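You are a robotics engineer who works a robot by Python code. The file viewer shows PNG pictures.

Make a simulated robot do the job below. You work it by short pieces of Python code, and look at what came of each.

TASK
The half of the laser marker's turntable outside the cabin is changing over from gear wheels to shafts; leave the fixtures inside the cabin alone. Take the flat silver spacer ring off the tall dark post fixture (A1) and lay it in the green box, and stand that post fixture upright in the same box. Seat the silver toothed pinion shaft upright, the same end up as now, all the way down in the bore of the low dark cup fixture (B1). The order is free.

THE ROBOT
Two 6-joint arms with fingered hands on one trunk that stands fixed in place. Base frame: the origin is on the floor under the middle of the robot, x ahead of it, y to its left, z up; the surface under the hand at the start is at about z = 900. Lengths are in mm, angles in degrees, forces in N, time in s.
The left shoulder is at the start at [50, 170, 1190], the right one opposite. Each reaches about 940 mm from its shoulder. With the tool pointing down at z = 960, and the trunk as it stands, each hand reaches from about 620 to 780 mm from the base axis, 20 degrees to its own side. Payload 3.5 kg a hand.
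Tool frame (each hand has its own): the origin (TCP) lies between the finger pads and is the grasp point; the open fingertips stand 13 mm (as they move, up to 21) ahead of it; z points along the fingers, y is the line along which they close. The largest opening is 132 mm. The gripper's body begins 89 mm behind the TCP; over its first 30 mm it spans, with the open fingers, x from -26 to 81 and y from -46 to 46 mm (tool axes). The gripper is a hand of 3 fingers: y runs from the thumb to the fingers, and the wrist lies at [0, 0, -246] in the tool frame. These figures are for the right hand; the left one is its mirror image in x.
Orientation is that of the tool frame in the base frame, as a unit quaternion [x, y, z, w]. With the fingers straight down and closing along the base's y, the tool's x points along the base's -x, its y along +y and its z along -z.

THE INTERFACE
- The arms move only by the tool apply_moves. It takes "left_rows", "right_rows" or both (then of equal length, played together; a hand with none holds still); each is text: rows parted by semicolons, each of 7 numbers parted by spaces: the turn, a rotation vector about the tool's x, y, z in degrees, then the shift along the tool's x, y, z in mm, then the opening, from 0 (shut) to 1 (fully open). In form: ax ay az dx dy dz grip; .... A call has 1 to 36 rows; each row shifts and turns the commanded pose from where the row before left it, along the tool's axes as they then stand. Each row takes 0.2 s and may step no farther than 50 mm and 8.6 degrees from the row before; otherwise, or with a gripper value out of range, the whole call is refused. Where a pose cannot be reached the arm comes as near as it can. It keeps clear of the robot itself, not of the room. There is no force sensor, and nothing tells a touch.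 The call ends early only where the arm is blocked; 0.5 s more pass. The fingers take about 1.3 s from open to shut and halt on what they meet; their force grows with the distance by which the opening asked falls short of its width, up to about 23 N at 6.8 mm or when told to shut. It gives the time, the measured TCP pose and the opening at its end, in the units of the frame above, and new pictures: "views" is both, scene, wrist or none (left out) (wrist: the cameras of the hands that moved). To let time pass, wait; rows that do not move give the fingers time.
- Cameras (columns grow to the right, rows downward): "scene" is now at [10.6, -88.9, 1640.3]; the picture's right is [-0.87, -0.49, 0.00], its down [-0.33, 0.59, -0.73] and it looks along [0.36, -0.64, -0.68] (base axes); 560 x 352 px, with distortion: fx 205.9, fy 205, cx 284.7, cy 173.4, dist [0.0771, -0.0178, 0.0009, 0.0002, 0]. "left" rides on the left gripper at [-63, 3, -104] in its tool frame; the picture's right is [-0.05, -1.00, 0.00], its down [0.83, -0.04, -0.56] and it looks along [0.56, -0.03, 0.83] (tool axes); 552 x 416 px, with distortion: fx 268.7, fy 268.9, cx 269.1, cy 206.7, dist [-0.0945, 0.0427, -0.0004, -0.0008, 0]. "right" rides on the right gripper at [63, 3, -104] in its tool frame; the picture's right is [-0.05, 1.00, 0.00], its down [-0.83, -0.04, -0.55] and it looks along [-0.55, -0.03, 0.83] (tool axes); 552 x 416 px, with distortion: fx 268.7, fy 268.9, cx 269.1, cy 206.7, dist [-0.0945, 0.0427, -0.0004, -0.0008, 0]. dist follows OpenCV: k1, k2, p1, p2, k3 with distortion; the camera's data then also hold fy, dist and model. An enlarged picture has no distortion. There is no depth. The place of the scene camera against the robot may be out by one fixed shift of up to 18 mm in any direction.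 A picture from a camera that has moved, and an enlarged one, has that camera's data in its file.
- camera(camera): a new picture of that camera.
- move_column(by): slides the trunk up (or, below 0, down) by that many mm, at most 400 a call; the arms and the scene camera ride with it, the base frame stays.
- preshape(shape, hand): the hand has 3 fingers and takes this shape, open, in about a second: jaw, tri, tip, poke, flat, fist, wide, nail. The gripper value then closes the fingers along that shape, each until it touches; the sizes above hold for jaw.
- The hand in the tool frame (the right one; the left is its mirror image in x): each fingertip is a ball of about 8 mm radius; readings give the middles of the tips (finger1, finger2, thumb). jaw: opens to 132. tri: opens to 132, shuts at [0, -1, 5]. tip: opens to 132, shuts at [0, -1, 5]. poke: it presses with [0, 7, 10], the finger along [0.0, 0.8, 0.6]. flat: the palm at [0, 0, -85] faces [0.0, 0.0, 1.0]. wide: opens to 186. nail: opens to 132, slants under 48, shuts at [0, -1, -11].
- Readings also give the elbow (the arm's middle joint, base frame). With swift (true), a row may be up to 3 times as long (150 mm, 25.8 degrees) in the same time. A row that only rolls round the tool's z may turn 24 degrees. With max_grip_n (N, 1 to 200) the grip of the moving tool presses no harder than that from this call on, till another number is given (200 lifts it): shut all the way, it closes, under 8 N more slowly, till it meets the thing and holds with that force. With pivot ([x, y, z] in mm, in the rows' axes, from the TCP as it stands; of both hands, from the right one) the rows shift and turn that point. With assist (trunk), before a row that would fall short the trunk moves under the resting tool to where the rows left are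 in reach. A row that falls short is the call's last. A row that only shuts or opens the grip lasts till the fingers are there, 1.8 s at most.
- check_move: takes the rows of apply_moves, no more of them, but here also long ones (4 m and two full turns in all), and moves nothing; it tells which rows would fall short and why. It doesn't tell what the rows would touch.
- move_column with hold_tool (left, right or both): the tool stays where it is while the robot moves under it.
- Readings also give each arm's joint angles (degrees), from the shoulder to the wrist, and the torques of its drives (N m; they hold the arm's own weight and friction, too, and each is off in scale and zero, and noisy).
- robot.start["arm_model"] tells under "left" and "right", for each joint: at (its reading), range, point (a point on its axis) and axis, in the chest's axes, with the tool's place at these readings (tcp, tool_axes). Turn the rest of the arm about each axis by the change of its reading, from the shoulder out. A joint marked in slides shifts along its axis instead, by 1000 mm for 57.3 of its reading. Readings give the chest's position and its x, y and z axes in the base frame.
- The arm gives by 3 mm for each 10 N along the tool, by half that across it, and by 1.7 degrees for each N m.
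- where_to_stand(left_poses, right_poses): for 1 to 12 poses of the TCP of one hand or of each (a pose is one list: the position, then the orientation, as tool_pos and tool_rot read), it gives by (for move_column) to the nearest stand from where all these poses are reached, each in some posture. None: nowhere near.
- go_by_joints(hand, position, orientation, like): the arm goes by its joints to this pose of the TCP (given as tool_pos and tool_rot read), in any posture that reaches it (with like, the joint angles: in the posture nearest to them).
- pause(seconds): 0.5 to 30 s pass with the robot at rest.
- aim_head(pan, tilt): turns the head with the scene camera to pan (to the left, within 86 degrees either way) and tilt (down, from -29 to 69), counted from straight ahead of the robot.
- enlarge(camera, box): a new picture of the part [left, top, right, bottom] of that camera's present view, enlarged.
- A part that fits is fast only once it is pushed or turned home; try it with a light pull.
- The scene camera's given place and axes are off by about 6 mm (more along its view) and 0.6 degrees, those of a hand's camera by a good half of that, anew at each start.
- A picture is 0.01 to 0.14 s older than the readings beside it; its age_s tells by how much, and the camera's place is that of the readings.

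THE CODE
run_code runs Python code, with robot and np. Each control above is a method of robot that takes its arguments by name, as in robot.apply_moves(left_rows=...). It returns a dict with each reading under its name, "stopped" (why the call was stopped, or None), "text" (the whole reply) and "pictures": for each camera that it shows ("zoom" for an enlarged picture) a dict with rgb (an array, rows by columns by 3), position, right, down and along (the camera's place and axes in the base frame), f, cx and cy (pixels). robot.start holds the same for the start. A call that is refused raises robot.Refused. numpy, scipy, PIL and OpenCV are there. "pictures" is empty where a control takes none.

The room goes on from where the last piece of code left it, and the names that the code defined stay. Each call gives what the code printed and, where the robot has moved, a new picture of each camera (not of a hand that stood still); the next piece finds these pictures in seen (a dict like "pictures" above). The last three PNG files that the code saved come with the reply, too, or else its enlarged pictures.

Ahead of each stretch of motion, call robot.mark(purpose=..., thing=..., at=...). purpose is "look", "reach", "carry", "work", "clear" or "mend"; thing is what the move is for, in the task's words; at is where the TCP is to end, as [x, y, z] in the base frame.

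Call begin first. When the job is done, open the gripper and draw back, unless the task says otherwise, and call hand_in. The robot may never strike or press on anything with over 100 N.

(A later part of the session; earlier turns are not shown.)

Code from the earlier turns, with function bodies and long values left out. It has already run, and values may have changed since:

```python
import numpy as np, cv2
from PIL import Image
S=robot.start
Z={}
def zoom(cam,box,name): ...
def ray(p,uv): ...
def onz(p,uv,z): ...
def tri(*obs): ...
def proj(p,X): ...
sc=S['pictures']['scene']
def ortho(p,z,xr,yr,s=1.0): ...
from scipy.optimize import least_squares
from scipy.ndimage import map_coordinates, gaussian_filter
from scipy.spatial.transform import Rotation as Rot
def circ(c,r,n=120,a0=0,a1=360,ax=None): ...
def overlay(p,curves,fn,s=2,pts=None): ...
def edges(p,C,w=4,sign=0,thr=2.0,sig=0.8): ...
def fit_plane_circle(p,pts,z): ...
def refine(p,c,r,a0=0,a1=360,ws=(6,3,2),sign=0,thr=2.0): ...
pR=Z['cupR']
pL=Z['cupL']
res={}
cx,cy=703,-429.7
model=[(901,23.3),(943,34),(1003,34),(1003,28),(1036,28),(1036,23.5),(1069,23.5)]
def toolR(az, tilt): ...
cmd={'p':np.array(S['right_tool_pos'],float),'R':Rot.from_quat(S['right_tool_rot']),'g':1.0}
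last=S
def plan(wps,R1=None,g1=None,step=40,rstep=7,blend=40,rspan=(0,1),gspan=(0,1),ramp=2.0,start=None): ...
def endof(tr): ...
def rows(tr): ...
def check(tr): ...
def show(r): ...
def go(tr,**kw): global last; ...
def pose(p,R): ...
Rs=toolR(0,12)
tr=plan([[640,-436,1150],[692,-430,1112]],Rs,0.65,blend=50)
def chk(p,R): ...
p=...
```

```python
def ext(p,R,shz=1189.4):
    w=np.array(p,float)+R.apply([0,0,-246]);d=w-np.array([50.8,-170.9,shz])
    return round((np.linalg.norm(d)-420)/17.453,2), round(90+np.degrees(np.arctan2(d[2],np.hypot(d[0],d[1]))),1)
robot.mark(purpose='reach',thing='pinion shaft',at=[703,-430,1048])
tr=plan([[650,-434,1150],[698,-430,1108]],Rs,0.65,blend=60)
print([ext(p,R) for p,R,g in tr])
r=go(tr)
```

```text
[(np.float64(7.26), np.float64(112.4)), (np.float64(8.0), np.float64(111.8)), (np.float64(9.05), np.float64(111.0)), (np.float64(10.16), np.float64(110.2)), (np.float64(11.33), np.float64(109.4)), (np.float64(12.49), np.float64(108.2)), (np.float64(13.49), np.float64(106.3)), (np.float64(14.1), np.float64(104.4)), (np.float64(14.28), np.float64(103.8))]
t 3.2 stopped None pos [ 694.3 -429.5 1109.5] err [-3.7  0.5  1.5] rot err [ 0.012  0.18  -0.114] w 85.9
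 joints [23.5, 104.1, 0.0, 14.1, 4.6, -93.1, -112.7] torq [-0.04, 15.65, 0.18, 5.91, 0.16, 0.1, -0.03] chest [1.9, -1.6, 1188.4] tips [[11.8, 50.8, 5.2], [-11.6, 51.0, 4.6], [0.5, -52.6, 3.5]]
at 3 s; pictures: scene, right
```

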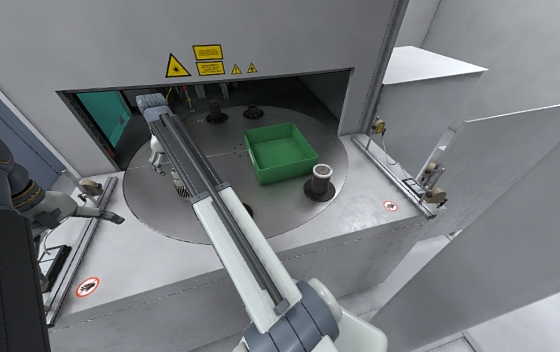

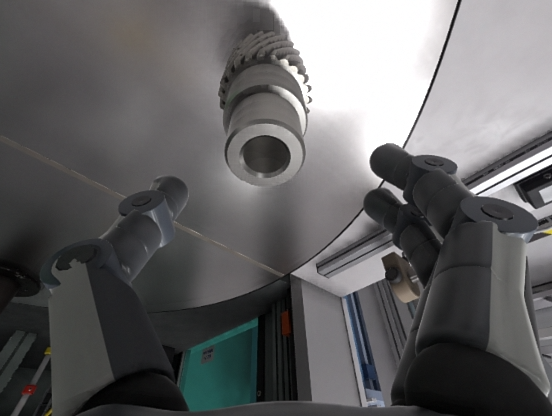

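```python
R1=seen['right'];print({a:b for a,b in R1.items() if a!='rgb'})
rd1=last
z1=zoom('right',[165,15,375,195],'shaftN')
z2=zoom('scene',[225,110,345,195],'box2')
z3=zoom('right',[205,110,325,195],'shaftN2')
r=robot.camera(camera='right');print(r['text'])
```

```text
{'position': array([ 612.5, -426. , 1197.8]), 'right': array([0.051, 0.999, 0.01 ]), 'down': array([ 0.701, -0.043,  0.712]), 'along': array([ 0.712, -0.03 , -0.702]), 'f': 268.7, 'cx': 269.1, 'cy': 206.7, 'fy': 268.9, 'dist': array([-0.095,  0.043, -0.   , -0.001,  0.   ]), 'model': 'radial', 'age_s': 0.052}
shaftN (417, 552, 3) {'position': array([ 612.5, -426. , 1197.8]), 'right': array([0.051, 0.999, 0.01 ]), 'down': array([ 0.701, -0.043,  0.712]), 'along': array([ 0.712, -0.03 , -0.702]), 'f': 592.8, 'cx': 273.2, 'cy': 442.9, 'age_s': 0.052}
box2 (350, 560, 3) {'position': array([  11. ,  -88.7, 1640.3]), 'right': array([-0.872, -0.49 ,  0.001]), 'down': array([-0.333,  0.592, -0.734]), 'along': array([ 0.359, -0.64 , -0.679]), 'f': 848.9, 'cx': 278.6, 'cy': 260.7, 'age_s': 0.051}
shaftN2 (417, 552, 3) {'position': array([ 612.5, -426. , 1197.8]), 'right': array([0.051, 0.999, 0.01 ]), 'down': array([ 0.701, -0.043,  0.712]), 'along': array([ 0.712, -0.03 , -0.702]), 'f': 1216.2, 'cx': 294.6, 'cy': 457.1, 'age_s': 0.052}
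taken
at 3 s; pictures: 048_zoom.png, 049_zoom.png, 050_zoom.png
```

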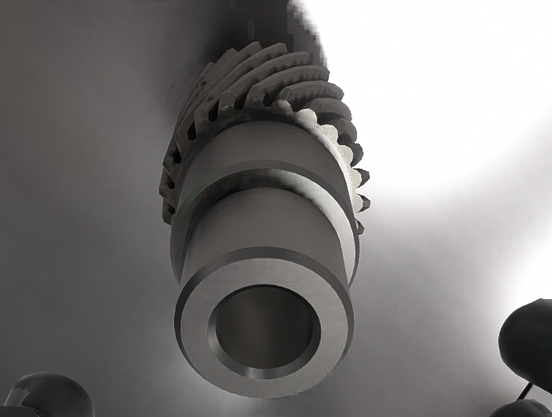

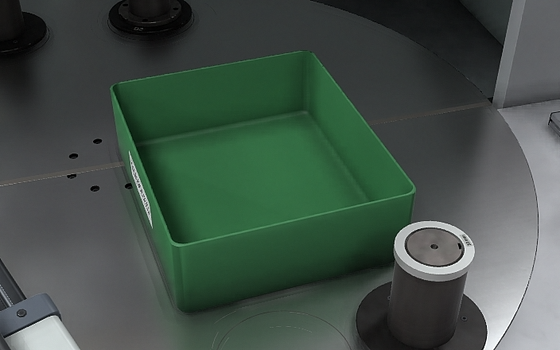

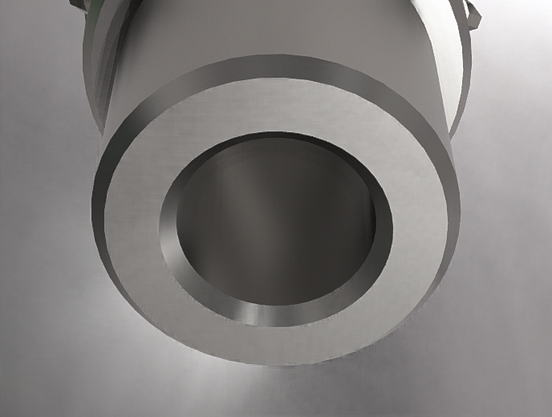

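```python
def ell_pts(p,seed,z,ws=(5,3,2),thr=1.0):
    a,e=fit_plane_circle(p,seed,z);return refine(p,[a[0],a[1],z],a[2],ws=ws,thr=thr)
p=Z['shaftN2']
o1=ell_pts(p,[(105,215),(275,78),(447,215),(280,366)],1072);print(o1[:3])
i1=ell_pts(p,[(159,228),(275,131),(392,228),(275,326)],1072);print(i1[:3])
c1=ell_pts(p,[(91,205),(275,54),(461,205),(140,105),(410,105)],1070);print(c1[:3])
overlay(p,[circ(*o1[:2]),circ(*i1[:2]),circ(*c1[:2])],'a.png')
p0=Z['shaftR2']
uv=proj(p0,np.array([onz(Z['shaftR'],q,1072) for q in [(251,346),(286,327),(320,343),(286,364)]]))
i0=ell_pts(p0,uv,1072,ws=(4,3,2));print(i0[:3])
overlay(p0,[circ(*i0[:2])],'b.png')
for z in (1066,1068,1070,1072,1074):
    print(z,fit_plane_circle(p,i1[3],z)[0],fit_plane_circle(p0,i0[3],z)[0],fit_plane_circle(p,o1[3],z)[0])
# fingertips as seen
def toolpts(r,key='right'):
    Q=Rot.from_quat(r[key+'_tool_rot']);return np.array(r[key+'_tool_pos'])+Q.apply(np.array(r[key+'_fingertips']))
def ball(p,c,r=8):
    return circ(c,r,40,ax=np.array(c)-p['position'])
overlay(R1,[ball(R1,c) for c in toolpts(rd1)],'c.png')
```

```text
(array([ 700.773, -431.677, 1072.   ]), np.float64(21.327047554630326), np.float64(0.05327285362607981))
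(array([ 700.701, -431.67 , 1072.   ]), np.float64(14.535127130449505), np.float64(0.00993965281442577))
(array([ 700.699, -431.636, 1070.   ]), np.float64(23.06703384295711), np.float64(0.029132995205991108))
(array([ 703.866, -429.638, 1072.   ]), np.float64(14.713290195981621), np.float64(0.060255788556528245))
1066 [ 704.908 -431.941   15.228] [ 714.602 -427.897   15.194] [ 704.982 -431.947   22.344]
1068 [ 703.506 -431.851   14.997] [ 711.023 -428.477   15.034] [ 703.579 -431.857   22.005]
1070 [ 702.103 -431.76    14.766] [ 707.444 -429.057   14.874] [ 702.176 -431.767   21.666]
1072 [ 700.701 -431.67    14.535] [ 703.866 -429.638   14.713] [ 700.773 -431.677   21.327]
1074 [ 699.299 -431.58    14.304] [ 700.287 -430.218   14.553] [ 699.37  -431.586   20.988]
at 3 s; pictures: a.png, b.png, c.png
```

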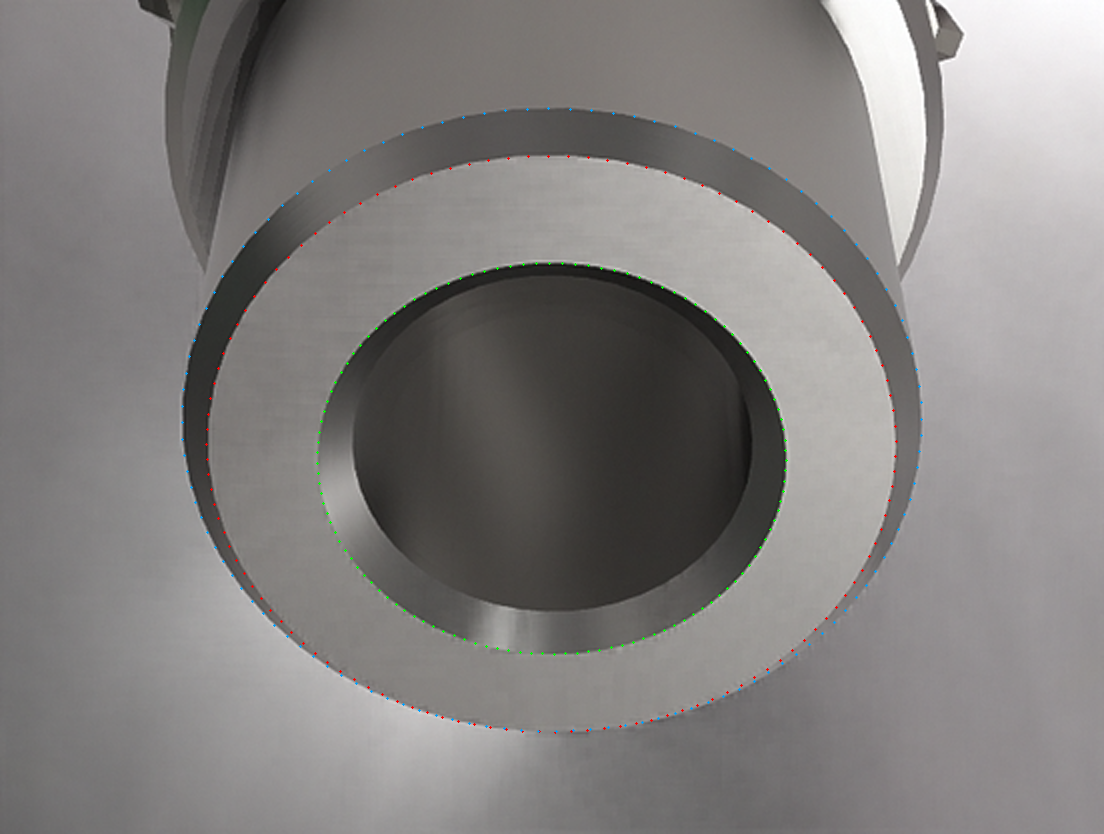

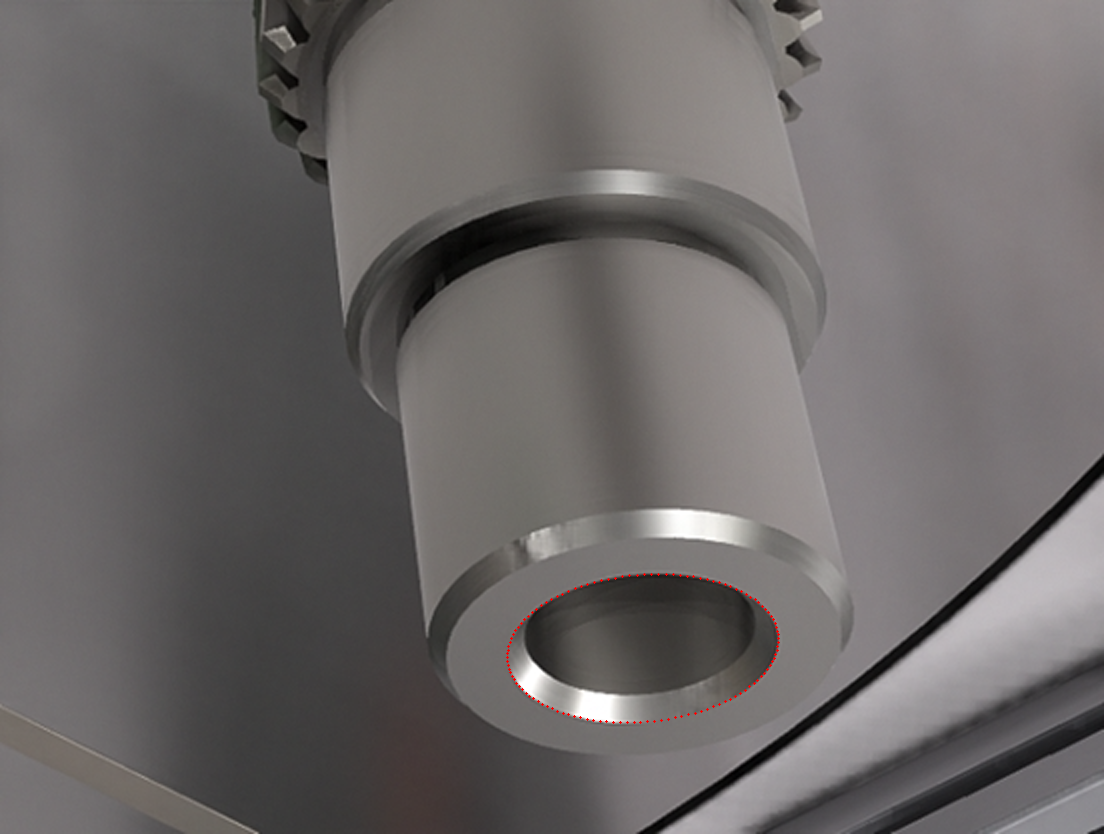

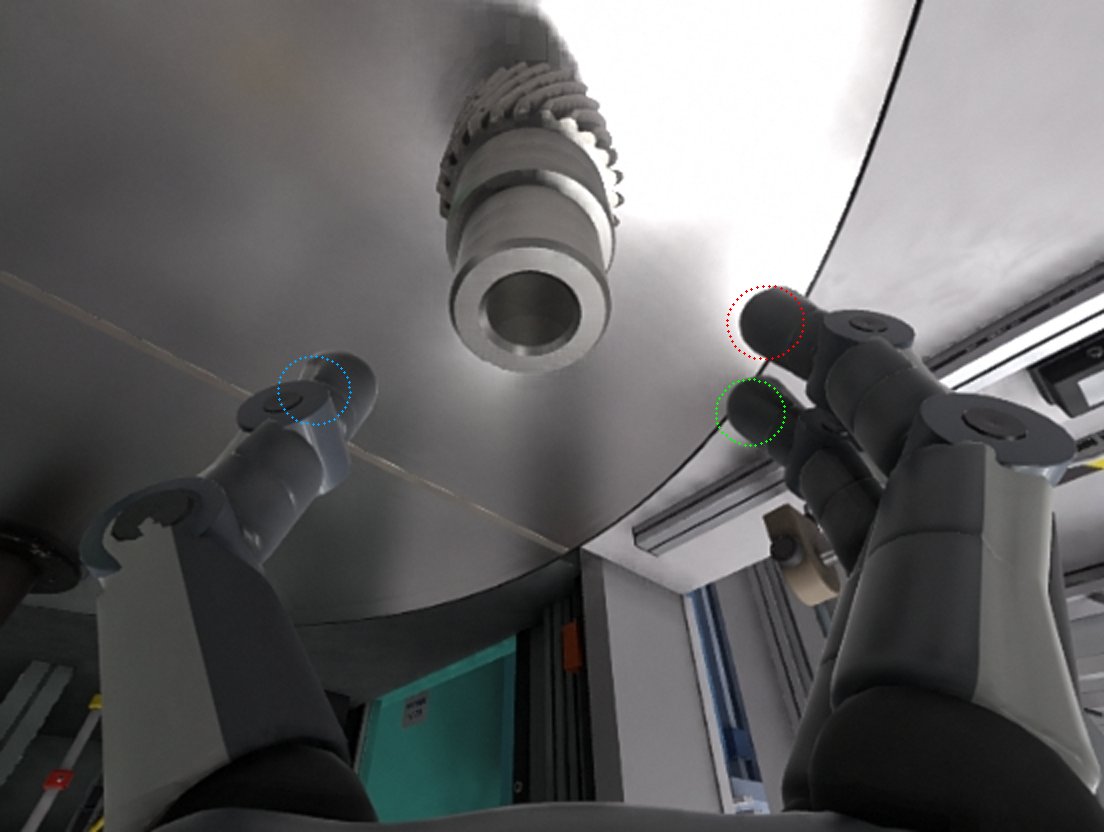

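```python
za=zoom('right',[120,155,220,230],'thumb1');zb=zoom('right',[345,135,465,230],'fing1')
overlay(za,[ball(za,c) for c in toolpts(rd1)],'a.png');overlay(zb,[ball(zb,c) for c in toolpts(rd1)],'b.png')
overlay(S['pictures']['right'],[ball(S['pictures']['right'],c) for c in toolpts(S)],'/tmp/c.png')
overlay(S['pictures']['left'],[ball(S['pictures']['left'],c) for c in toolpts(S,'left')],'/tmp/d.png')
A=np.array(Image.open('/tmp/c.png'))[240:600];B=np.array(Image.open('/tmp/d.png'))[240:600]
Image.fromarray(np.vstack([A,B])).save('c.png')
```

```text
thumb1 (417, 552, 3) {'position': array([ 612.5, -426. , 1197.8]), 'right': array([0.051, 0.999, 0.01 ]), 'down': array([ 0.701, -0.043,  0.712]), 'along': array([ 0.712, -0.03 , -0.702]), 'f': 1425.7, 'cx': 813.0, 'cy': 285.9, 'age_s': 0.052}
fing1 (417, 552, 3) {'position': array([ 612.5, -426. , 1197.8]), 'right': array([0.051, 0.999, 0.01 ]), 'down': array([ 0.701, -0.043,  0.712]), 'along': array([ 0.712, -0.03 , -0.702]), 'f': 1129.0, 'cx': -316.1, 'cy': 314.8, 'age_s': 0.052}
at 3 s; pictures: c.png, d.png, c.png
```

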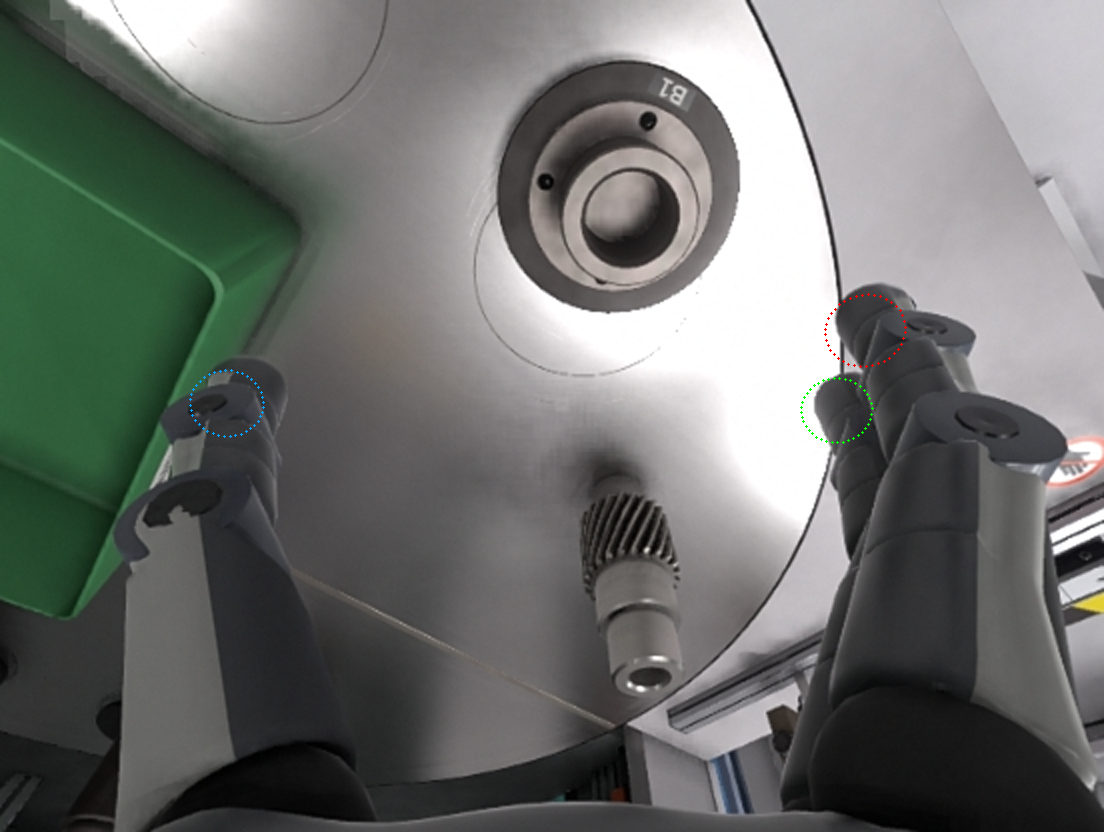

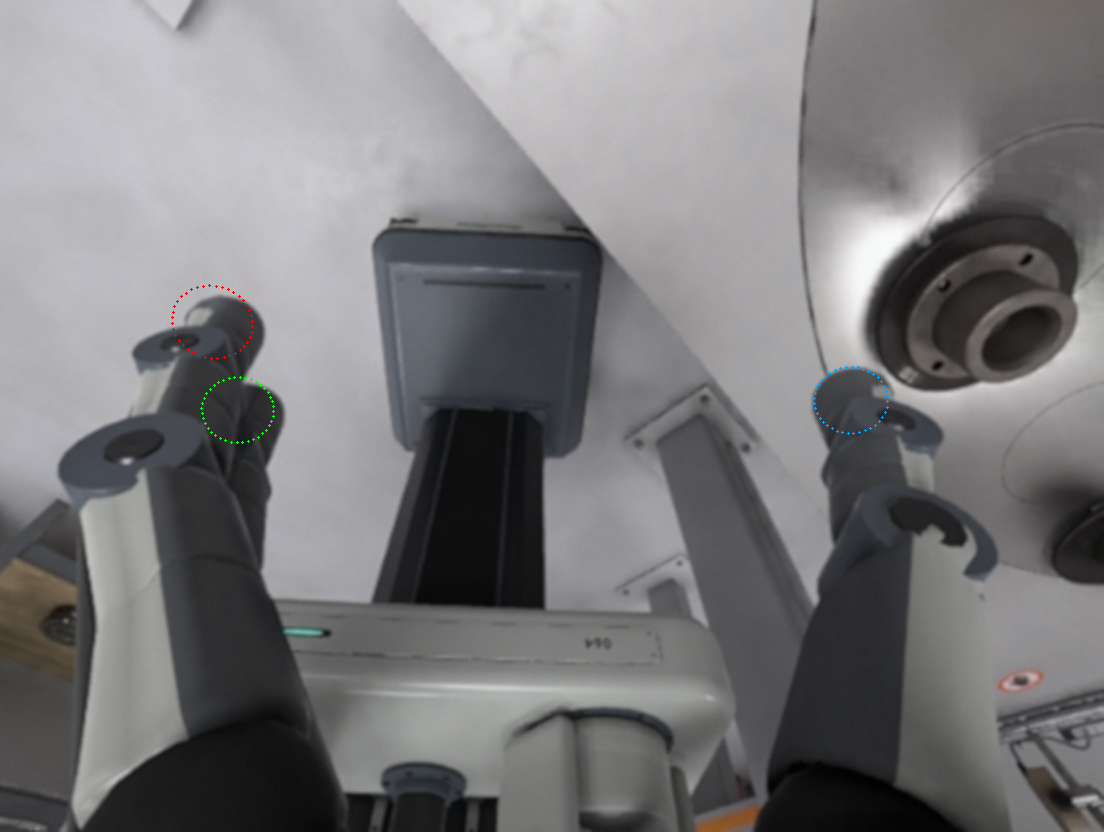

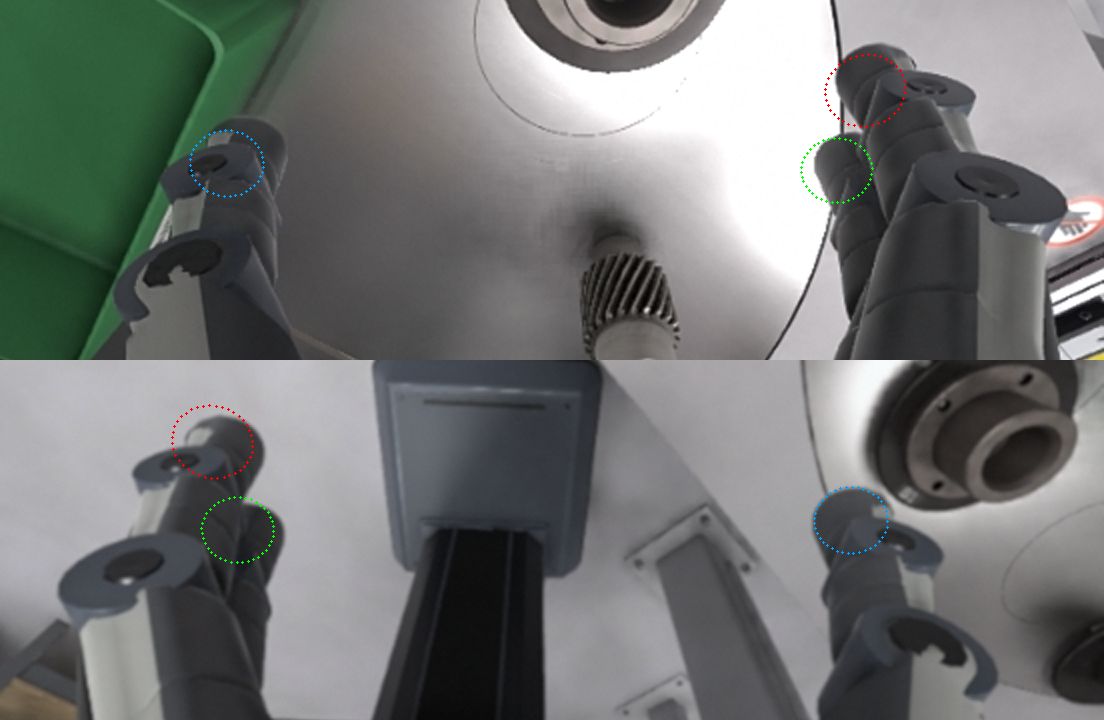

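```python
R0=S['pictures']['right'];L0=S['pictures']['left'];SC1=seen['scene'] if 'scene' in seen else sc
def ridge(p,C,w=4,thr=6,sig=0.7,sign=-1):
    g=gaussian_filter(p['rgb'].astype(float).mean(2),sig)
    uv=proj(p,C);t=np.gradient(uv,axis=0);t/=np.linalg.norm(t,axis=1)[:,None];n=np.stack([t[:,1],-t[:,0]],1)
    s=np.arange(-w,w+.01,.1);out=[]
    front=(C-p['position'])@p['along']>0.5*np.linalg.norm(C-p['position'],axis=1)
    for q,nn,fr in zip(uv,n,front):
        P=q+np.outer(s,nn)
        if not fr or P.min()<4 or P[:,0].max()>g.shape[1]-5 or P[:,1].max()>g.shape[0]-5: continue
        f=lambda d:map_coordinates(g,[(P+d*nn)[:,1],(P+d*nn)[:,0]],order=3,prefilter=False)*sign
        v=f(0);a=f(2.0);b=f(-2.0);d=v-(a+b)/2;i=d.argmax()
        if min(v[i]-a[i],v[i]-b[i])>thr and 0<i<len(s)-1: out.append(P[i])
    return np.array(out)
seed=[onz(R0,q,900) for q in [(376,3),(405,75),(420,150),(398,278),(360,325),(315,360)]]+[onz(R1,q,900) for q in [(458,5),(425,110),(365,205),(290,275),(200,305)]]+[onz(L0,q,900) for q in [(406,5),(401,90),(411,180)]]
X=np.array(seed)[:,:2];tt=least_squares(lambda a:np.linalg.norm(X-a[:2],axis=1)-a[2],[700,-850,600]);print(tt.x,tt.fun)
TT=tt.x;rim={}
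for nm,p in (('R0',R0),('R1',R1),('L0',L0),('S',SC1)):
    pts=ridge(p,circ([TT[0],TT[1],900],TT[2],720),w=5)
    a,e=fit_plane_circle(p,pts,900)
    X=np.array([onz(p,q,900) for q in pts])[:,:2];k=np.abs(np.linalg.norm(X-a[:2],axis=1)-a[2])<(2.5 if nm=='S' else 1.2)
    rim[nm]=pts[k];print(nm,a,e,k.sum(),len(k))
    overlay(p,[],f'/tmp/r{nm}.png',s=1,pts=rim[nm])
ims=[np.array(Image.open(f'/tmp/r{n}.png').resize((552,416))) for n in rim]
Image.fromarray(np.vstack([np.hstack(ims[:2]),np.hstack(ims[2:])])).save('a.png')
overlay(za,[ball(za,c) for c in toolpts(rd1)],'b.png',s=1);overlay(zb,[ball(zb,c) for c in toolpts(rd1)],'c.png',s=1)
```

```text
[ 713.487 -832.808  588.324] [ 3.298  1.821  0.849  3.217 -3.198  3.831 -2.32   2.649 -3.449  6.334 -4.506 -3.766 -4.609 -0.151]
R0 [ 711.108 -843.003  597.688] 0.1255128624697477 130 132
R1 [ 710.99  -841.195  593.985] 0.16039017459775096 82 84
L0 [ 703.255 -839.47   588.655] 0.08321081417614096 40 40
S [ 717.965 -849.182  608.428] 0.5331286466644087 94 99
at 3 s; pictures: a.png, b.png, c.png
```

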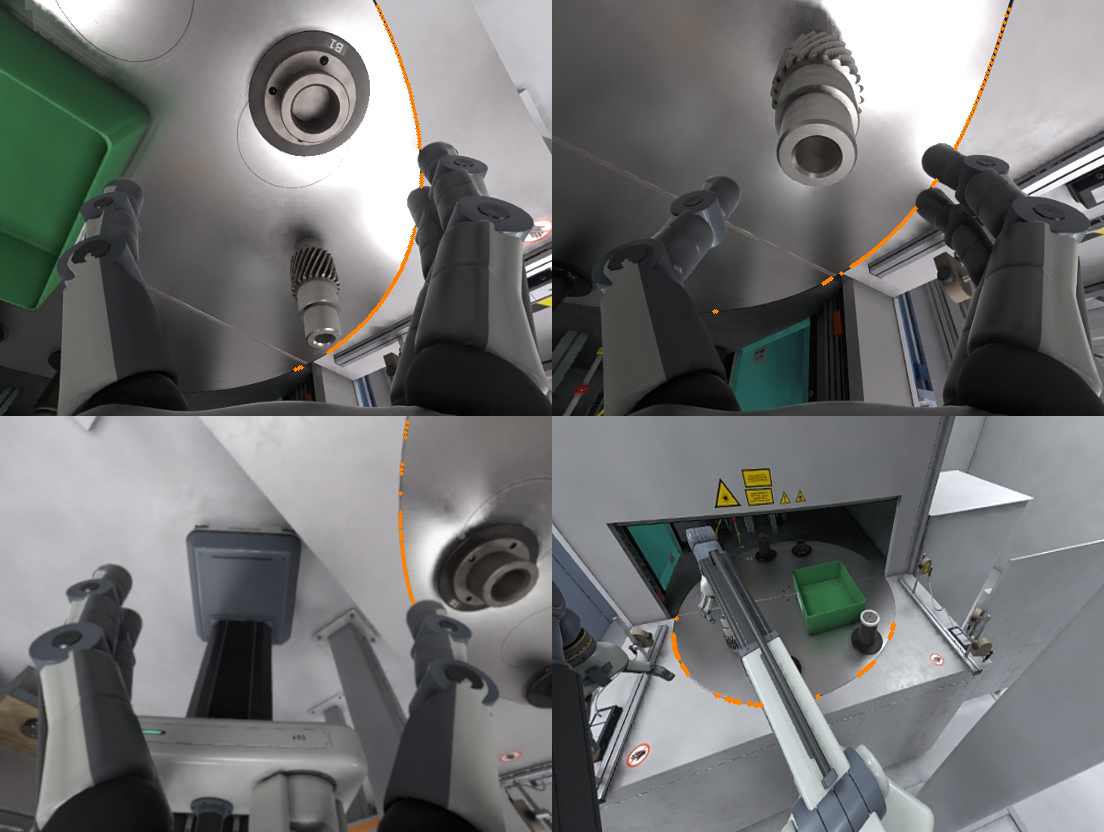

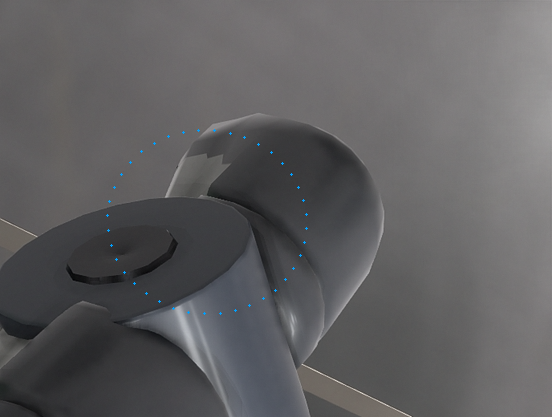

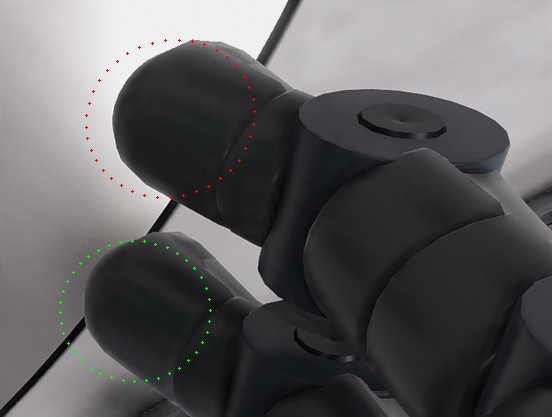

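```python
# observations: (view id, camera, picture, object, pts)
OBS=[]
def addc(view,cam,p,obj,pts,sig=None,n=30):
    pts=np.array(pts);pts=pts[np.linspace(0,len(pts)-1,min(n,len(pts))).astype(int)]
    B=np.stack([p['right'],p['down'],p['along']],1);U,_,Vt=np.linalg.svd(B);B2=U@Vt
    d=np.array([np.linalg.solve(B,ray(p,q)[1]) for q in pts])
    OBS.append(dict(view=view,cam=cam,o=np.array(p['position'],float),B=B2,d=d,obj=obj,sig=sig or 0.0012))
# circles: name -> (centre group, z, r)
GR={'tt':[711,-842],'shaft':[700,-433],'cup':[448,-440]}
CI={'rim':['tt',900,597],'s_in':['shaft',1073,14.5],'s_out':['shaft',1073,21.3],'s_ch':['shaft',1071,23.1],'s_bot':['shaft',902,23.1],'c_in':['cup',964,26.5],'c_base':['cup',918,73],'c_fl':['cup',926,54]}
TIE={'s_out':'s_in'}
addc('R0','right',R0,'rim',rim['R0'],0.002);addc('R1','right',R1,'rim',rim['R1'][rim['R1'][:,0]>280],0.002);addc('L0','left',L0,'rim',rim['L0'],0.002,15);addc('S1','scene',SC1,'rim',rim['S'],0.003)
addc('R0','right',p0,'s_in',i0[3]);addc('R1','right',p,'s_in',i1[3]);addc('R1','right',p,'s_out',o1[3]);addc('R1','right',p,'s_ch',c1[3][c1[3][:,1]<250])
addc('R0','right',pR,'c_in',res['R','bore'][2]);addc('L0','left',pL,'c_in',res['L','bore'][2]);addc('R0','right',pR,'c_fl',res['R','flange'][2])
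addc('R0','right',pR,'c_base',res['R','base'][2],0.003)
addc('R0','right',Z['shaftR'],'s_bot',[(197,66),(208,47),(237,37),(262,44),(274,58)],0.002)
addc('S0','scene',Z['shaft'],'s_bot',[(271,272),(285,287),(305,290),(328,282),(340,262)],0.002)
si=refine(Z['shaft'],onz(Z['shaft'],(224,90),1072),14.7,ws=(3,2));print(si[:3]);addc('S0','scene',Z['shaft'],'s_in',si[3],0.002,15)
PTS=[]  # known points: (view,cam,picture,X,uv,sigma mm)
def addp(view,cam,p,X,uv,sig):
    B=np.stack([p['right'],p['down'],p['along']],1);U,_,Vt=np.linalg.svd(B)
    PTS.append(dict(view=view,cam=cam,o=np.array(p['position'],float),B=U@Vt,d=np.linalg.solve(B,ray(p,uv)[1]),X=np.array(X),sig=sig))
T=toolpts(rd1)
addp('R1','right',za,T[2],proj(za,T[2])[0]+[68,-8],1.2);addp('R1','right',zb,T[0],proj(zb,T[0])[0]+[30,0],1.2);addp('R1','right',zb,T[1],proj(zb,T[1])[0]+[27,-3],1.2)
T=toolpts(S)
for k,dv in enumerate([(6,-4),(6,-2),(10,-5)]): addp('R0','right',R0,T[k],proj(R0,T[k])[0]+dv,1.5)
T=toolpts(S,'left')
for k,dv in enumerate([(5,5),(5,3),(0,0)]): addp('L0','left',L0,T[k],proj(L0,T[k])[0]+dv,1.5)
def BA(verbose=True):
    global MOUNT,SOL
    cams=['right','left','scene'];views=sorted({o['view'] for o in OBS});gs=list(GR);cs=list(CI)
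    x0=np.r_[np.zeros(18+6*len(views)),np.ravel([GR[g] for g in gs]),np.ravel([CI[c][1:] for c in cs])]
    def unpack(x):
        m={c:x[6*i:6*i+6] for i,c in enumerate(cams)};k=18
        v={c:x[k+6*i:k+6*i+6] for i,c in enumerate(views)};k+=6*len(views)
        g={c:x[k+2*i:k+2*i+2] for i,c in enumerate(gs)};k+=2*len(gs)
        c={c:x[k+2*i:k+2*i+2].copy() for i,c in enumerate(cs)}
        return m,v,g,c
    def cam(o,m,v,useview=True):
        e=m[o['cam']]+(v[o['view']] if useview else 0)
        return o['o']+o['B']@e[:3],o['B']@Rot.from_rotvec(np.radians(e[3:])).as_matrix()
    def f(x,det=False):
        m,v,g,c=unpack(x);r=[];D=[]
        for o in OBS:
            O,B=cam(o,m,v);d=o['d']@B.T;z,rad=c[o['obj']];C=g[CI[o['obj']][0]]
            t=(z-O[2])/d[:,2];X=O+d*t[:,None];w=X[:,:2]-C;rho=np.linalg.norm(w,axis=1);n=np.c_[w/rho[:,None],np.zeros(len(w))]
            tg=np.c_[-n[:,1],n[:,0],n[:,2]];nn=np.cross(d,tg);nn/=np.linalg.norm(nn,axis=1)[:,None]
            e=(rho-rad)*np.abs((nn*n).sum(1))/t;r.append(e/o['sig']);D.append((o['view'],o['obj'],round(float(np.sqrt((e**2).mean())*1000),2)))
        for o in PTS:
            O,B=cam(o,m,v,False);q=B.T@(o['X']-O);e=q[:2]-o['d'][:2]/o['d'][2]*q[2];r.append(e/o['sig']);D.append((o['view'],'pt',e.round(1)))
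        for k in cams: r.append(m[k]/(np.array([2,2,3,.25,.25,.25]) if k!='scene' else np.array([9,9,10,.4,.4,.4])))
        for k in views: r.append(v[k]/np.array([.4,.4,.4,.06,.06,.06]))
        for a,b in TIE.items(): r.append([(c[a][0]-c[b][0])/.05])
        r.append([(c['rim'][0]-900)/3,(c['s_bot'][0]-c['rim'][0]-2)/1,(c['s_bot'][1]-c['s_ch'][1])/.3])
        return D if det else np.concatenate(r)
    s=least_squares(f,x0,x_scale='jac');m,v,g,c=unpack(s.x)
    sd=np.sqrt(np.diag(np.linalg.inv(s.jac.T@s.jac)));ms,vs,gsd,csd=unpack(sd)
    MOUNT=m;SOL=(g,c,v)
    for k in gs: GR[k]=list(g[k])
    for k in cs: CI[k][1:]=list(c[k])
    if verbose:
        for k in cams: print(k,m[k],'+-',ms[k])
        for k in gs: print(k,g[k],'+-',gsd[k])
        for k in cs: print(k,c[k],'+-',csd[k])
        print(f(s.x,True))
def fix(p,cam):
    B=np.stack([p['right'],p['down'],p['along']],1);e=MOUNT[cam];B2=B@Rot.from_rotvec(np.radians(e[3:])).as_matrix()
    q=dict(p);q['position']=np.array(p['position'])+B@e[:3];q['right'],q['down'],q['along']=B2.T;return q
BA()
```

```text
(array([ 708.699, -430.448, 1072.   ]), np.float64(12.61161960326626), np.float64(0.1470753648733263))
right [14.701 35.264 -8.98  13.545 -7.395 -7.687] +- [0.453 0.577 0.871 0.05  0.047 0.071]
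left [ 2.833  2.423 -3.094 -0.099 -2.134  3.509] +- [0.956 0.896 1.181 0.189 0.153 0.157]
scene [170.948 292.662 170.445  16.778  -6.402   0.997] +- [5.334 3.004 3.557 0.176 0.241 0.245]
tt [ 587.958 -817.773] +- [0.845 1.935]
shaft [ 1812.464 -2097.606] +- [4.694 4.323]
cup [ 404.197 -466.   ] +- [0.47  0.421]
rim [858.824 526.229] +- [1.636 2.007]
s_in [ -79.805 1796.09 ] +- [4.594 4.356]
s_out [ -79.683 2092.948] +- [4.594 5.109]
s_ch [ 658.745 2023.867] +- [3.164 5.308]
s_bot [ 868.392 2023.309] +- [1.886 5.368]
c_in [937.079  29.741] +- [1.67  0.133]
c_base [1287.095    0.011] +- [8.211 1.703]
c_fl [1287.078    0.011] +- [10.8    1.687]
[('R0', 'rim', 9.77), ('R1', 'rim', 4.09), ('L0', 'rim', 9.47), ('S1', 'rim', 15.06), ('R0', 's_in', 25.76), ('R1', 's_in', 40.86), ('R1', 's_out', 51.67), ('R1', 's_ch', 33.22), ('R0', 'c_in', 2.69), ('L0', 'c_in', 1.26), ('R0', 'c_fl', 1.64), ('R0', 'c_base', 2.05), ('R0', 's_bot', 32.73), ('S0', 's_bot', 9.06), ('S0', 's_in', 7.4), ('R1', 'pt', array([10. , -7.6])), ('R1', 'pt', array([-1.6,  3.3])), ('R1', 'pt', array([-0.6,  4.1])), ('R0', 'pt', array([-1.9,  7.2])), ('R0', 'pt', array([-0.1,  7.7])), ('R0', 'pt', array([16.7, -8.2])), ('L0', 'pt', array([1.5, 0.5])), ('L0', 'pt', array([2.7, 0.4])), ('L0', 'pt', array([ 1.2, -7.2]))]
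at 3 s; pictures: none, as the robot has not moved
```

```python
OBS=[]
GR={'tt':[711,-842],'shaft':[700,-433],'cup':[448,-440]}
CI={'rim':['tt',900,597],'s_in':['shaft',1073,14.5],'s_out':['shaft',1073,21.3],'s_ch':['shaft',1071,23.1],'s_bot':['shaft',902,23.1],'c_in':['cup',964,26.5],'c_base':['cup',918,73],'c_fl':['cup',926,54]}
pN=Z['shaftN2']
addc('R0','right',R0,'rim',rim['R0'],0.002);addc('R1','right',R1,'rim',rim['R1'][rim['R1'][:,0]>280],0.002);addc('L0','left',L0,'rim',rim['L0'],0.002,15);addc('S1','scene',SC1,'rim',rim['S'],0.003)
addc('R0','right',p0,'s_in',i0[3]);addc('R1','right',pN,'s_in',i1[3]);addc('R1','right',pN,'s_out',o1[3]);addc('R1','right',pN,'s_ch',c1[3][c1[3][:,1]<250])
addc('R0','right',pR,'c_in',res['R','bore'][2]);addc('L0','left',pL,'c_in',res['L','bore'][2]);addc('R0','right',pR,'c_fl',res['R','flange'][2])
addc('R0','right',pR,'c_base',res['R','base'][2],0.003)
addc('R0','right',Z['shaftR'],'s_bot',[(197,66),(208,47),(237,37),(262,44),(274,58)],0.002)
addc('S0','scene',Z['shaft'],'s_bot',[(271,272),(285,287),(305,290),(328,282),(340,262)],0.002)
addc('S0','scene',Z['shaft'],'s_in',[(200,94),(247,83),(230,72.5),(217,103.5),(207,81),(240,97)],0.002)
BA()
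```

```text
right [-3.314  1.212 -1.564  0.16  -0.224  0.061] +- [0.609 0.556 0.958 0.106 0.115 0.121]
left [-1.221 -0.91  -2.248 -0.079  0.093  0.137] +- [0.936 0.892 1.158 0.197 0.158 0.162]
scene [-3.071  0.92  14.924  0.062  0.305  0.041] +- [4.856 4.853 4.041 0.307 0.241 0.276]
tt [ 707.378 -847.316] +- [1.757 2.814]
shaft [ 699.097 -435.302] +- [1.003 0.642]
cup [ 447.868 -442.144] +- [0.772 0.704]
rim [900.371 596.567] +- [1.365 2.863]
s_in [1075.06    14.381] +- [1.071 0.082]
s_out [1075.077   21.082] +- [1.072 0.12 ]
s_ch [1073.021   22.82 ] +- [1.084 0.133]
s_bot [902.86  22.83] +- [1.45  0.296]
c_in [964.235  26.582] +- [1.373 0.117]
c_base [915.035  74.367] +- [2.108 0.503]
c_fl [923.808  54.655] +- [1.712 0.292]
[('R0', 'rim', 0.36), ('R1', 'rim', 0.45), ('L0', 'rim', 0.32), ('S1', 'rim', 0.81), ('R0', 's_in', 0.2), ('R1', 's_in', 0.18), ('R1', 's_out', 0.46), ('R1', 's_ch', 0.12), ('R0', 'c_in', 0.16), ('L0', 'c_in', 0.16), ('R0', 'c_fl', 0.17), ('R0', 'c_base', 0.23), ('R0', 's_bot', 0.76), ('S0', 's_bot', 1.11), ('S0', 's_in', 0.61), ('R1', 'pt', array([-1.5, -0. ])), ('R1', 'pt', array([ 0. , -0.7])), ('R1', 'pt', array([ 0.2, -0.6])), ('R0', 'pt', array([0. , 1.1])), ('R0', 'pt', array([-0.1,  0.1])), ('R0', 'pt', array([-0.2,  1.7])), ('L0', 'pt', array([-0.1, -1. ])), ('L0', 'pt', array([-0.4, -0.6])), ('L0', 'pt', array([-0.4,  0.6]))]
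at 3 s; pictures: none, as the robot has not moved
```

```python
def sync(r=None):
    r=r or last;cmd['p']=np.array(r['right_tool_pos'],float);cmd['R']=Rot.from_quat(r['right_tool_rot'])
sync()
robot.mark(purpose='reach',thing='pinion shaft',at=[698,-435.3,1056])
tr=plan([[698,-435.3,1085],[698,-435.3,1056]],Rs,0.5,step=20,blend=15,ramp=1.5)
r=go(tr)
```

```text
t 4.6 stopped None pos [ 699.4 -435.4 1055.2] err [ 1.4 -0.1 -0.8] rot err [ 0.342 -0.174  0.036] w 61.5
 joints [24.0, 99.4, 0.0, 13.9, 5.1, -88.4, -113.6] torq [-0.13, 15.95, 0.48, 3.88, 0.15, 0.19, 0.0] chest [1.9, -1.6, 1188.5] tips [[11.9, 38.5, 4.2], [-12.4, 38.3, 5.9], [-0.7, -40.0, 3.6]]
at 5 s; pictures: scene, right
```

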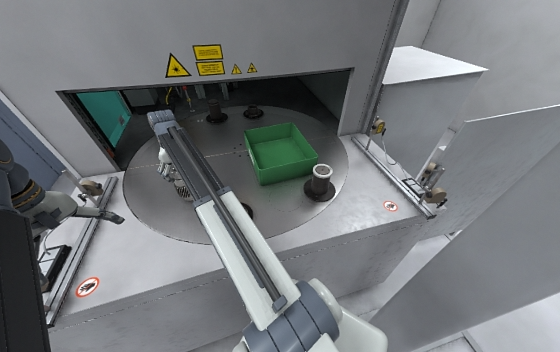

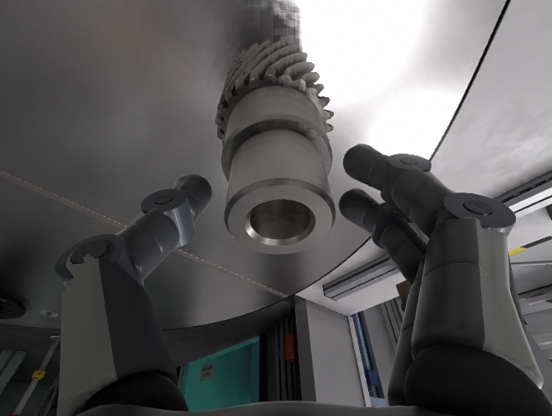

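```python
R2=seen['right'];rd2=last
z=zoom('right',[205,160,355,273],'shaftG')
def totool(r,X): return Rot.from_quat(r['right_tool_rot']).inv().apply(np.array(X)-np.array(r['right_tool_pos']))
def pose_circle(p,pts,rad,c0,ax0=(0,0,1),free_axis=True):
    rays=np.array([ray(p,q)[1] for q in pts]);o=np.array(p['position'])
    def f(x):
        n=np.array([x[3],x[4],1.]) if free_axis else np.array(ax0,float);n/=np.linalg.norm(n);c=x[:3]
        t=((c-o)@n)/(rays@n);X=o+rays*t[:,None];return np.r_[np.linalg.norm(X-c,axis=1)-rad,1e-3*x[3:]]
    s=least_squares(f,np.r_[c0,0,0],loss='soft_l1',f_scale=.1);return s.x[:3],np.degrees(s.x[3:]),np.median(np.abs(s.fun))
zf=fix(z,'right')
a=refine(zf,[699.1,-435.3,1075],14.4,ws=(14,6,3,2));print(a[:3])
overlay(zf,[circ(a[0],a[1]),circ([699.1,-435.3,1075],21.08)],'a.png')
c,ax,e=pose_circle(zf,a[3],14.38,a[0]);print(c,ax,e,totool(last,c))
```

```text
shaftG (417, 552, 3) {'position': array([ 617.4, -433.2, 1143.9]), 'right': array([0.051, 0.999, 0.016]), 'down': array([ 0.697, -0.047,  0.716]), 'along': array([ 0.716, -0.025, -0.698]), 'f': 975.7, 'cx': 235.1, 'cy': 172.2, 'age_s': 0.023}
(array([ 699.671, -435.677, 1075.   ]), np.float64(14.328017711127536), np.float64(0.0015092919236003866))
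[ 700.039 -435.675 1074.682] [-0.083 -0.055] 0.012573720149164913 [ -4.733  -0.159 -18.91 ]
at 5 s; pictures: a.png
```

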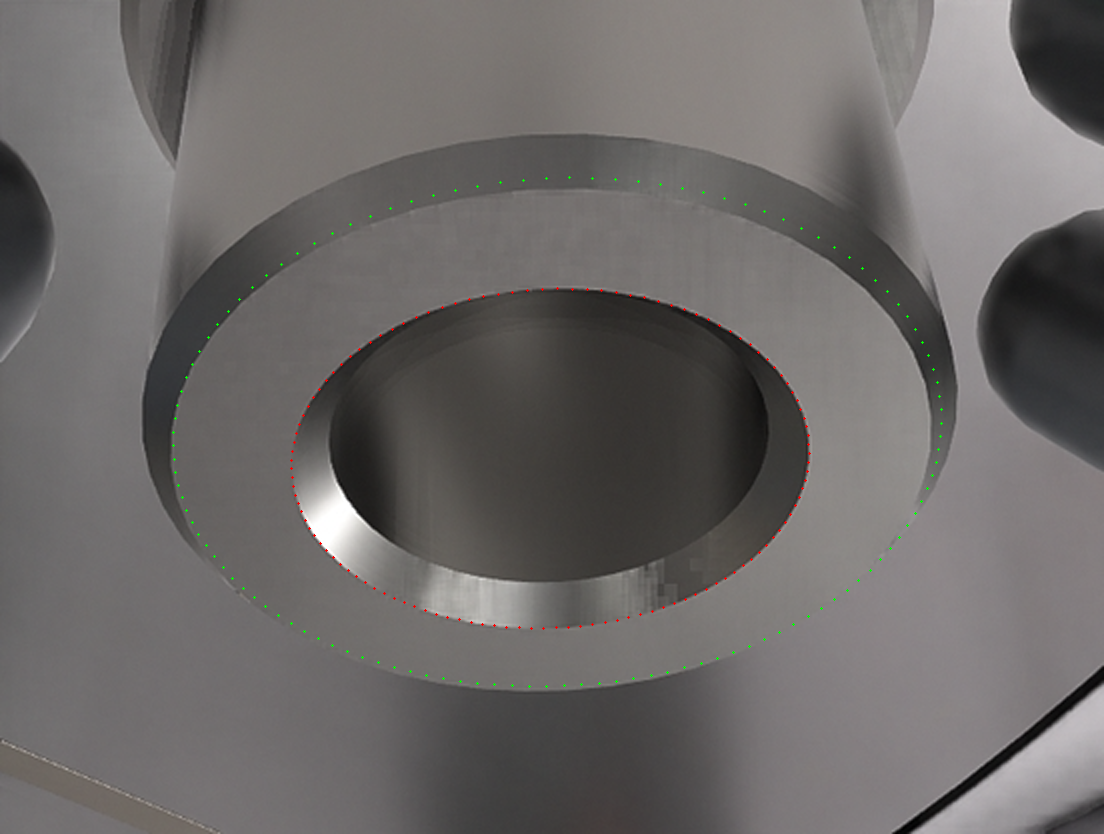

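```python
def grip(g,**kw): return go([(cmd['p'].copy(),cmd['R'],g)],**kw)
r=grip(0.0)
def shaft_pose(name,guess=None,box=[205,160,355,273]):
    z=robot.enlarge(camera='right',box=box)['pictures']['zoom'];Z[name]=z;zf=fix(z,'right')
    Q=Rot.from_quat(last['right_tool_rot']);g=np.array(last['right_tool_pos'])+Q.apply(guess if guess is not None else [-4.7,-0.2,-18.9])
    a=refine(zf,g,14.4,ws=(14,6,3,2),thr=1.0)
    c,ax,e=pose_circle(zf,a[3],14.38,a[0]);print('top',c,'lean deg',ax,'res',round(e,3),'in tool',totool(last,c))
    n=np.r_[np.radians(ax),1];n/=np.linalg.norm(n);print('bottom',c-174*n)
    overlay(zf,[circ(c,14.38,ax=n),circ(c,21.08,ax=n),circ(c-2.05*n,22.82,ax=n)],'a.png');return c,n
c,n=shaft_pose('g1')
```

```text
t 6.2 stopped None pos [ 699.5 -435.6 1054.9] err [ 1.5 -0.3 -1.1] rot err [ 0.342 -0.174  0.036] w 37.8
 joints [24.0, 99.4, 0.0, 13.9, 5.2, -88.4, -113.6] torq [0.0, 15.79, 0.17, 3.65, 0.41, 0.11, 0.02] chest [2.0, -1.8, 1188.4] tips [[12.3, 26.9, 5.5], [-12.0, 25.8, 4.6], [-0.5, -27.7, 4.4]]
top [ 700.048 -435.824 1074.725] lean deg [-0.062 -0.037] res 0.011 in tool [ -4.716  -0.106 -19.265]
bottom [ 700.237 -435.711  900.725]
at 6 s; pictures: scene, right, a.png
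```

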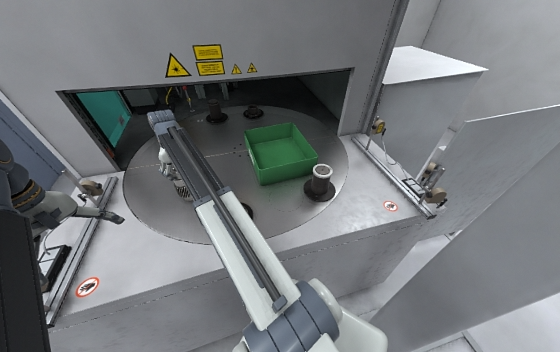

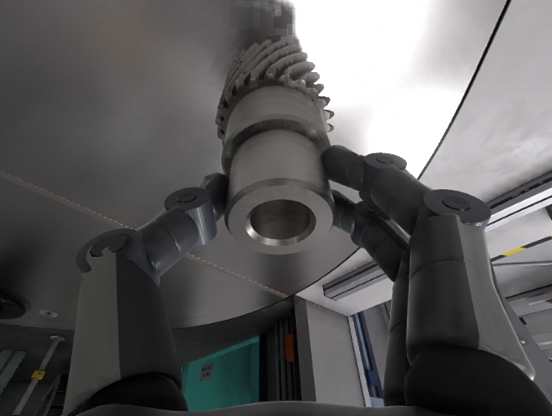

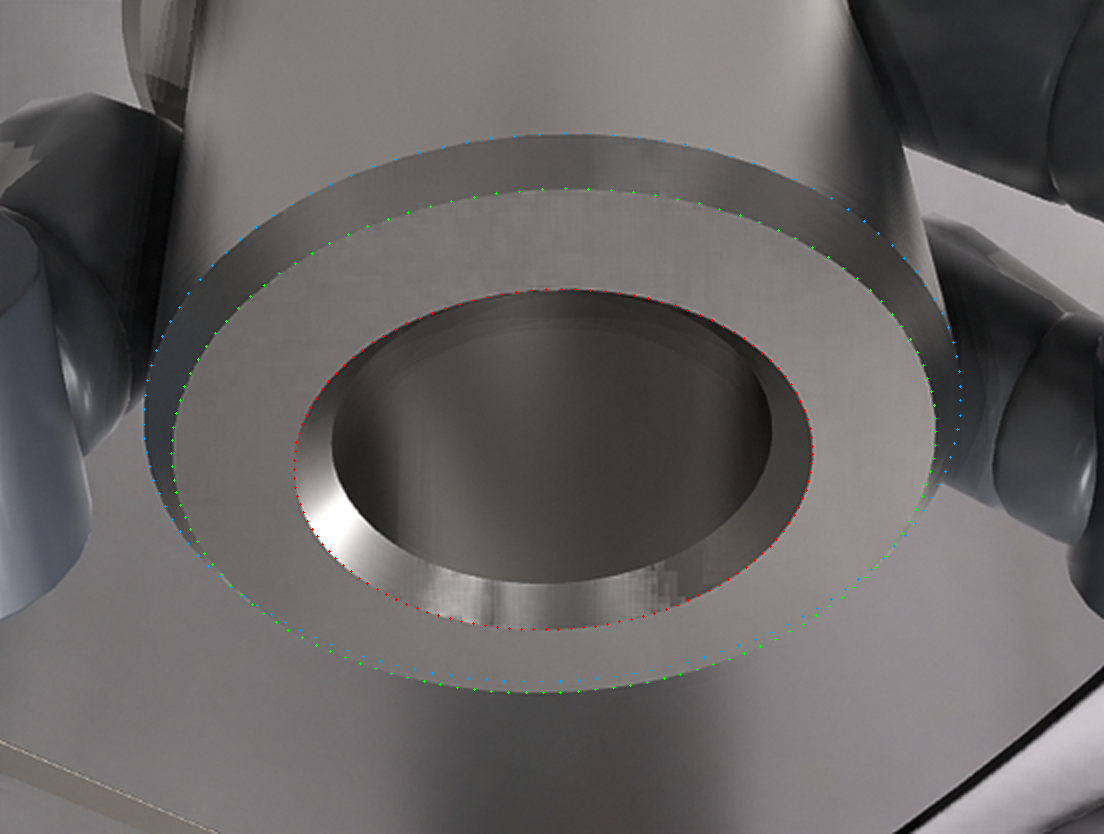

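```python
robot.mark(purpose='carry',thing='pinion shaft',at=[448,-442,1080])
pg=cmd['p'].copy()
r=go(plan([pg+[0,0,25]],step=10,ramp=1.5))
c,n=shaft_pose('g2')
```

```text
t 7.5 stopped None pos [ 700.5 -434.7 1084.6] err [2.5 0.6 3.6] rot err [ 0.342 -0.288  0.036] w 21.3
 joints [24.0, 101.9, 0.0, 14.1, 5.2, -90.7, -113.3] torq [0.17, 12.89, 0.37, 4.21, -0.38, 0.04, -0.05] chest [1.9, -1.5, 1188.7] tips [[11.5, 7.1, -1.8], [-12.3, 6.6, -1.3], [0.0, -3.6, -4.1]]
top [ 700.441 -433.82  1105.545] lean deg [0.284 0.213] res 0.058 in tool [ -4.399   1.005 -20.472]
bottom [ 699.579 -434.468  931.548]
at 8 s; pictures: scene, right, a.png
```

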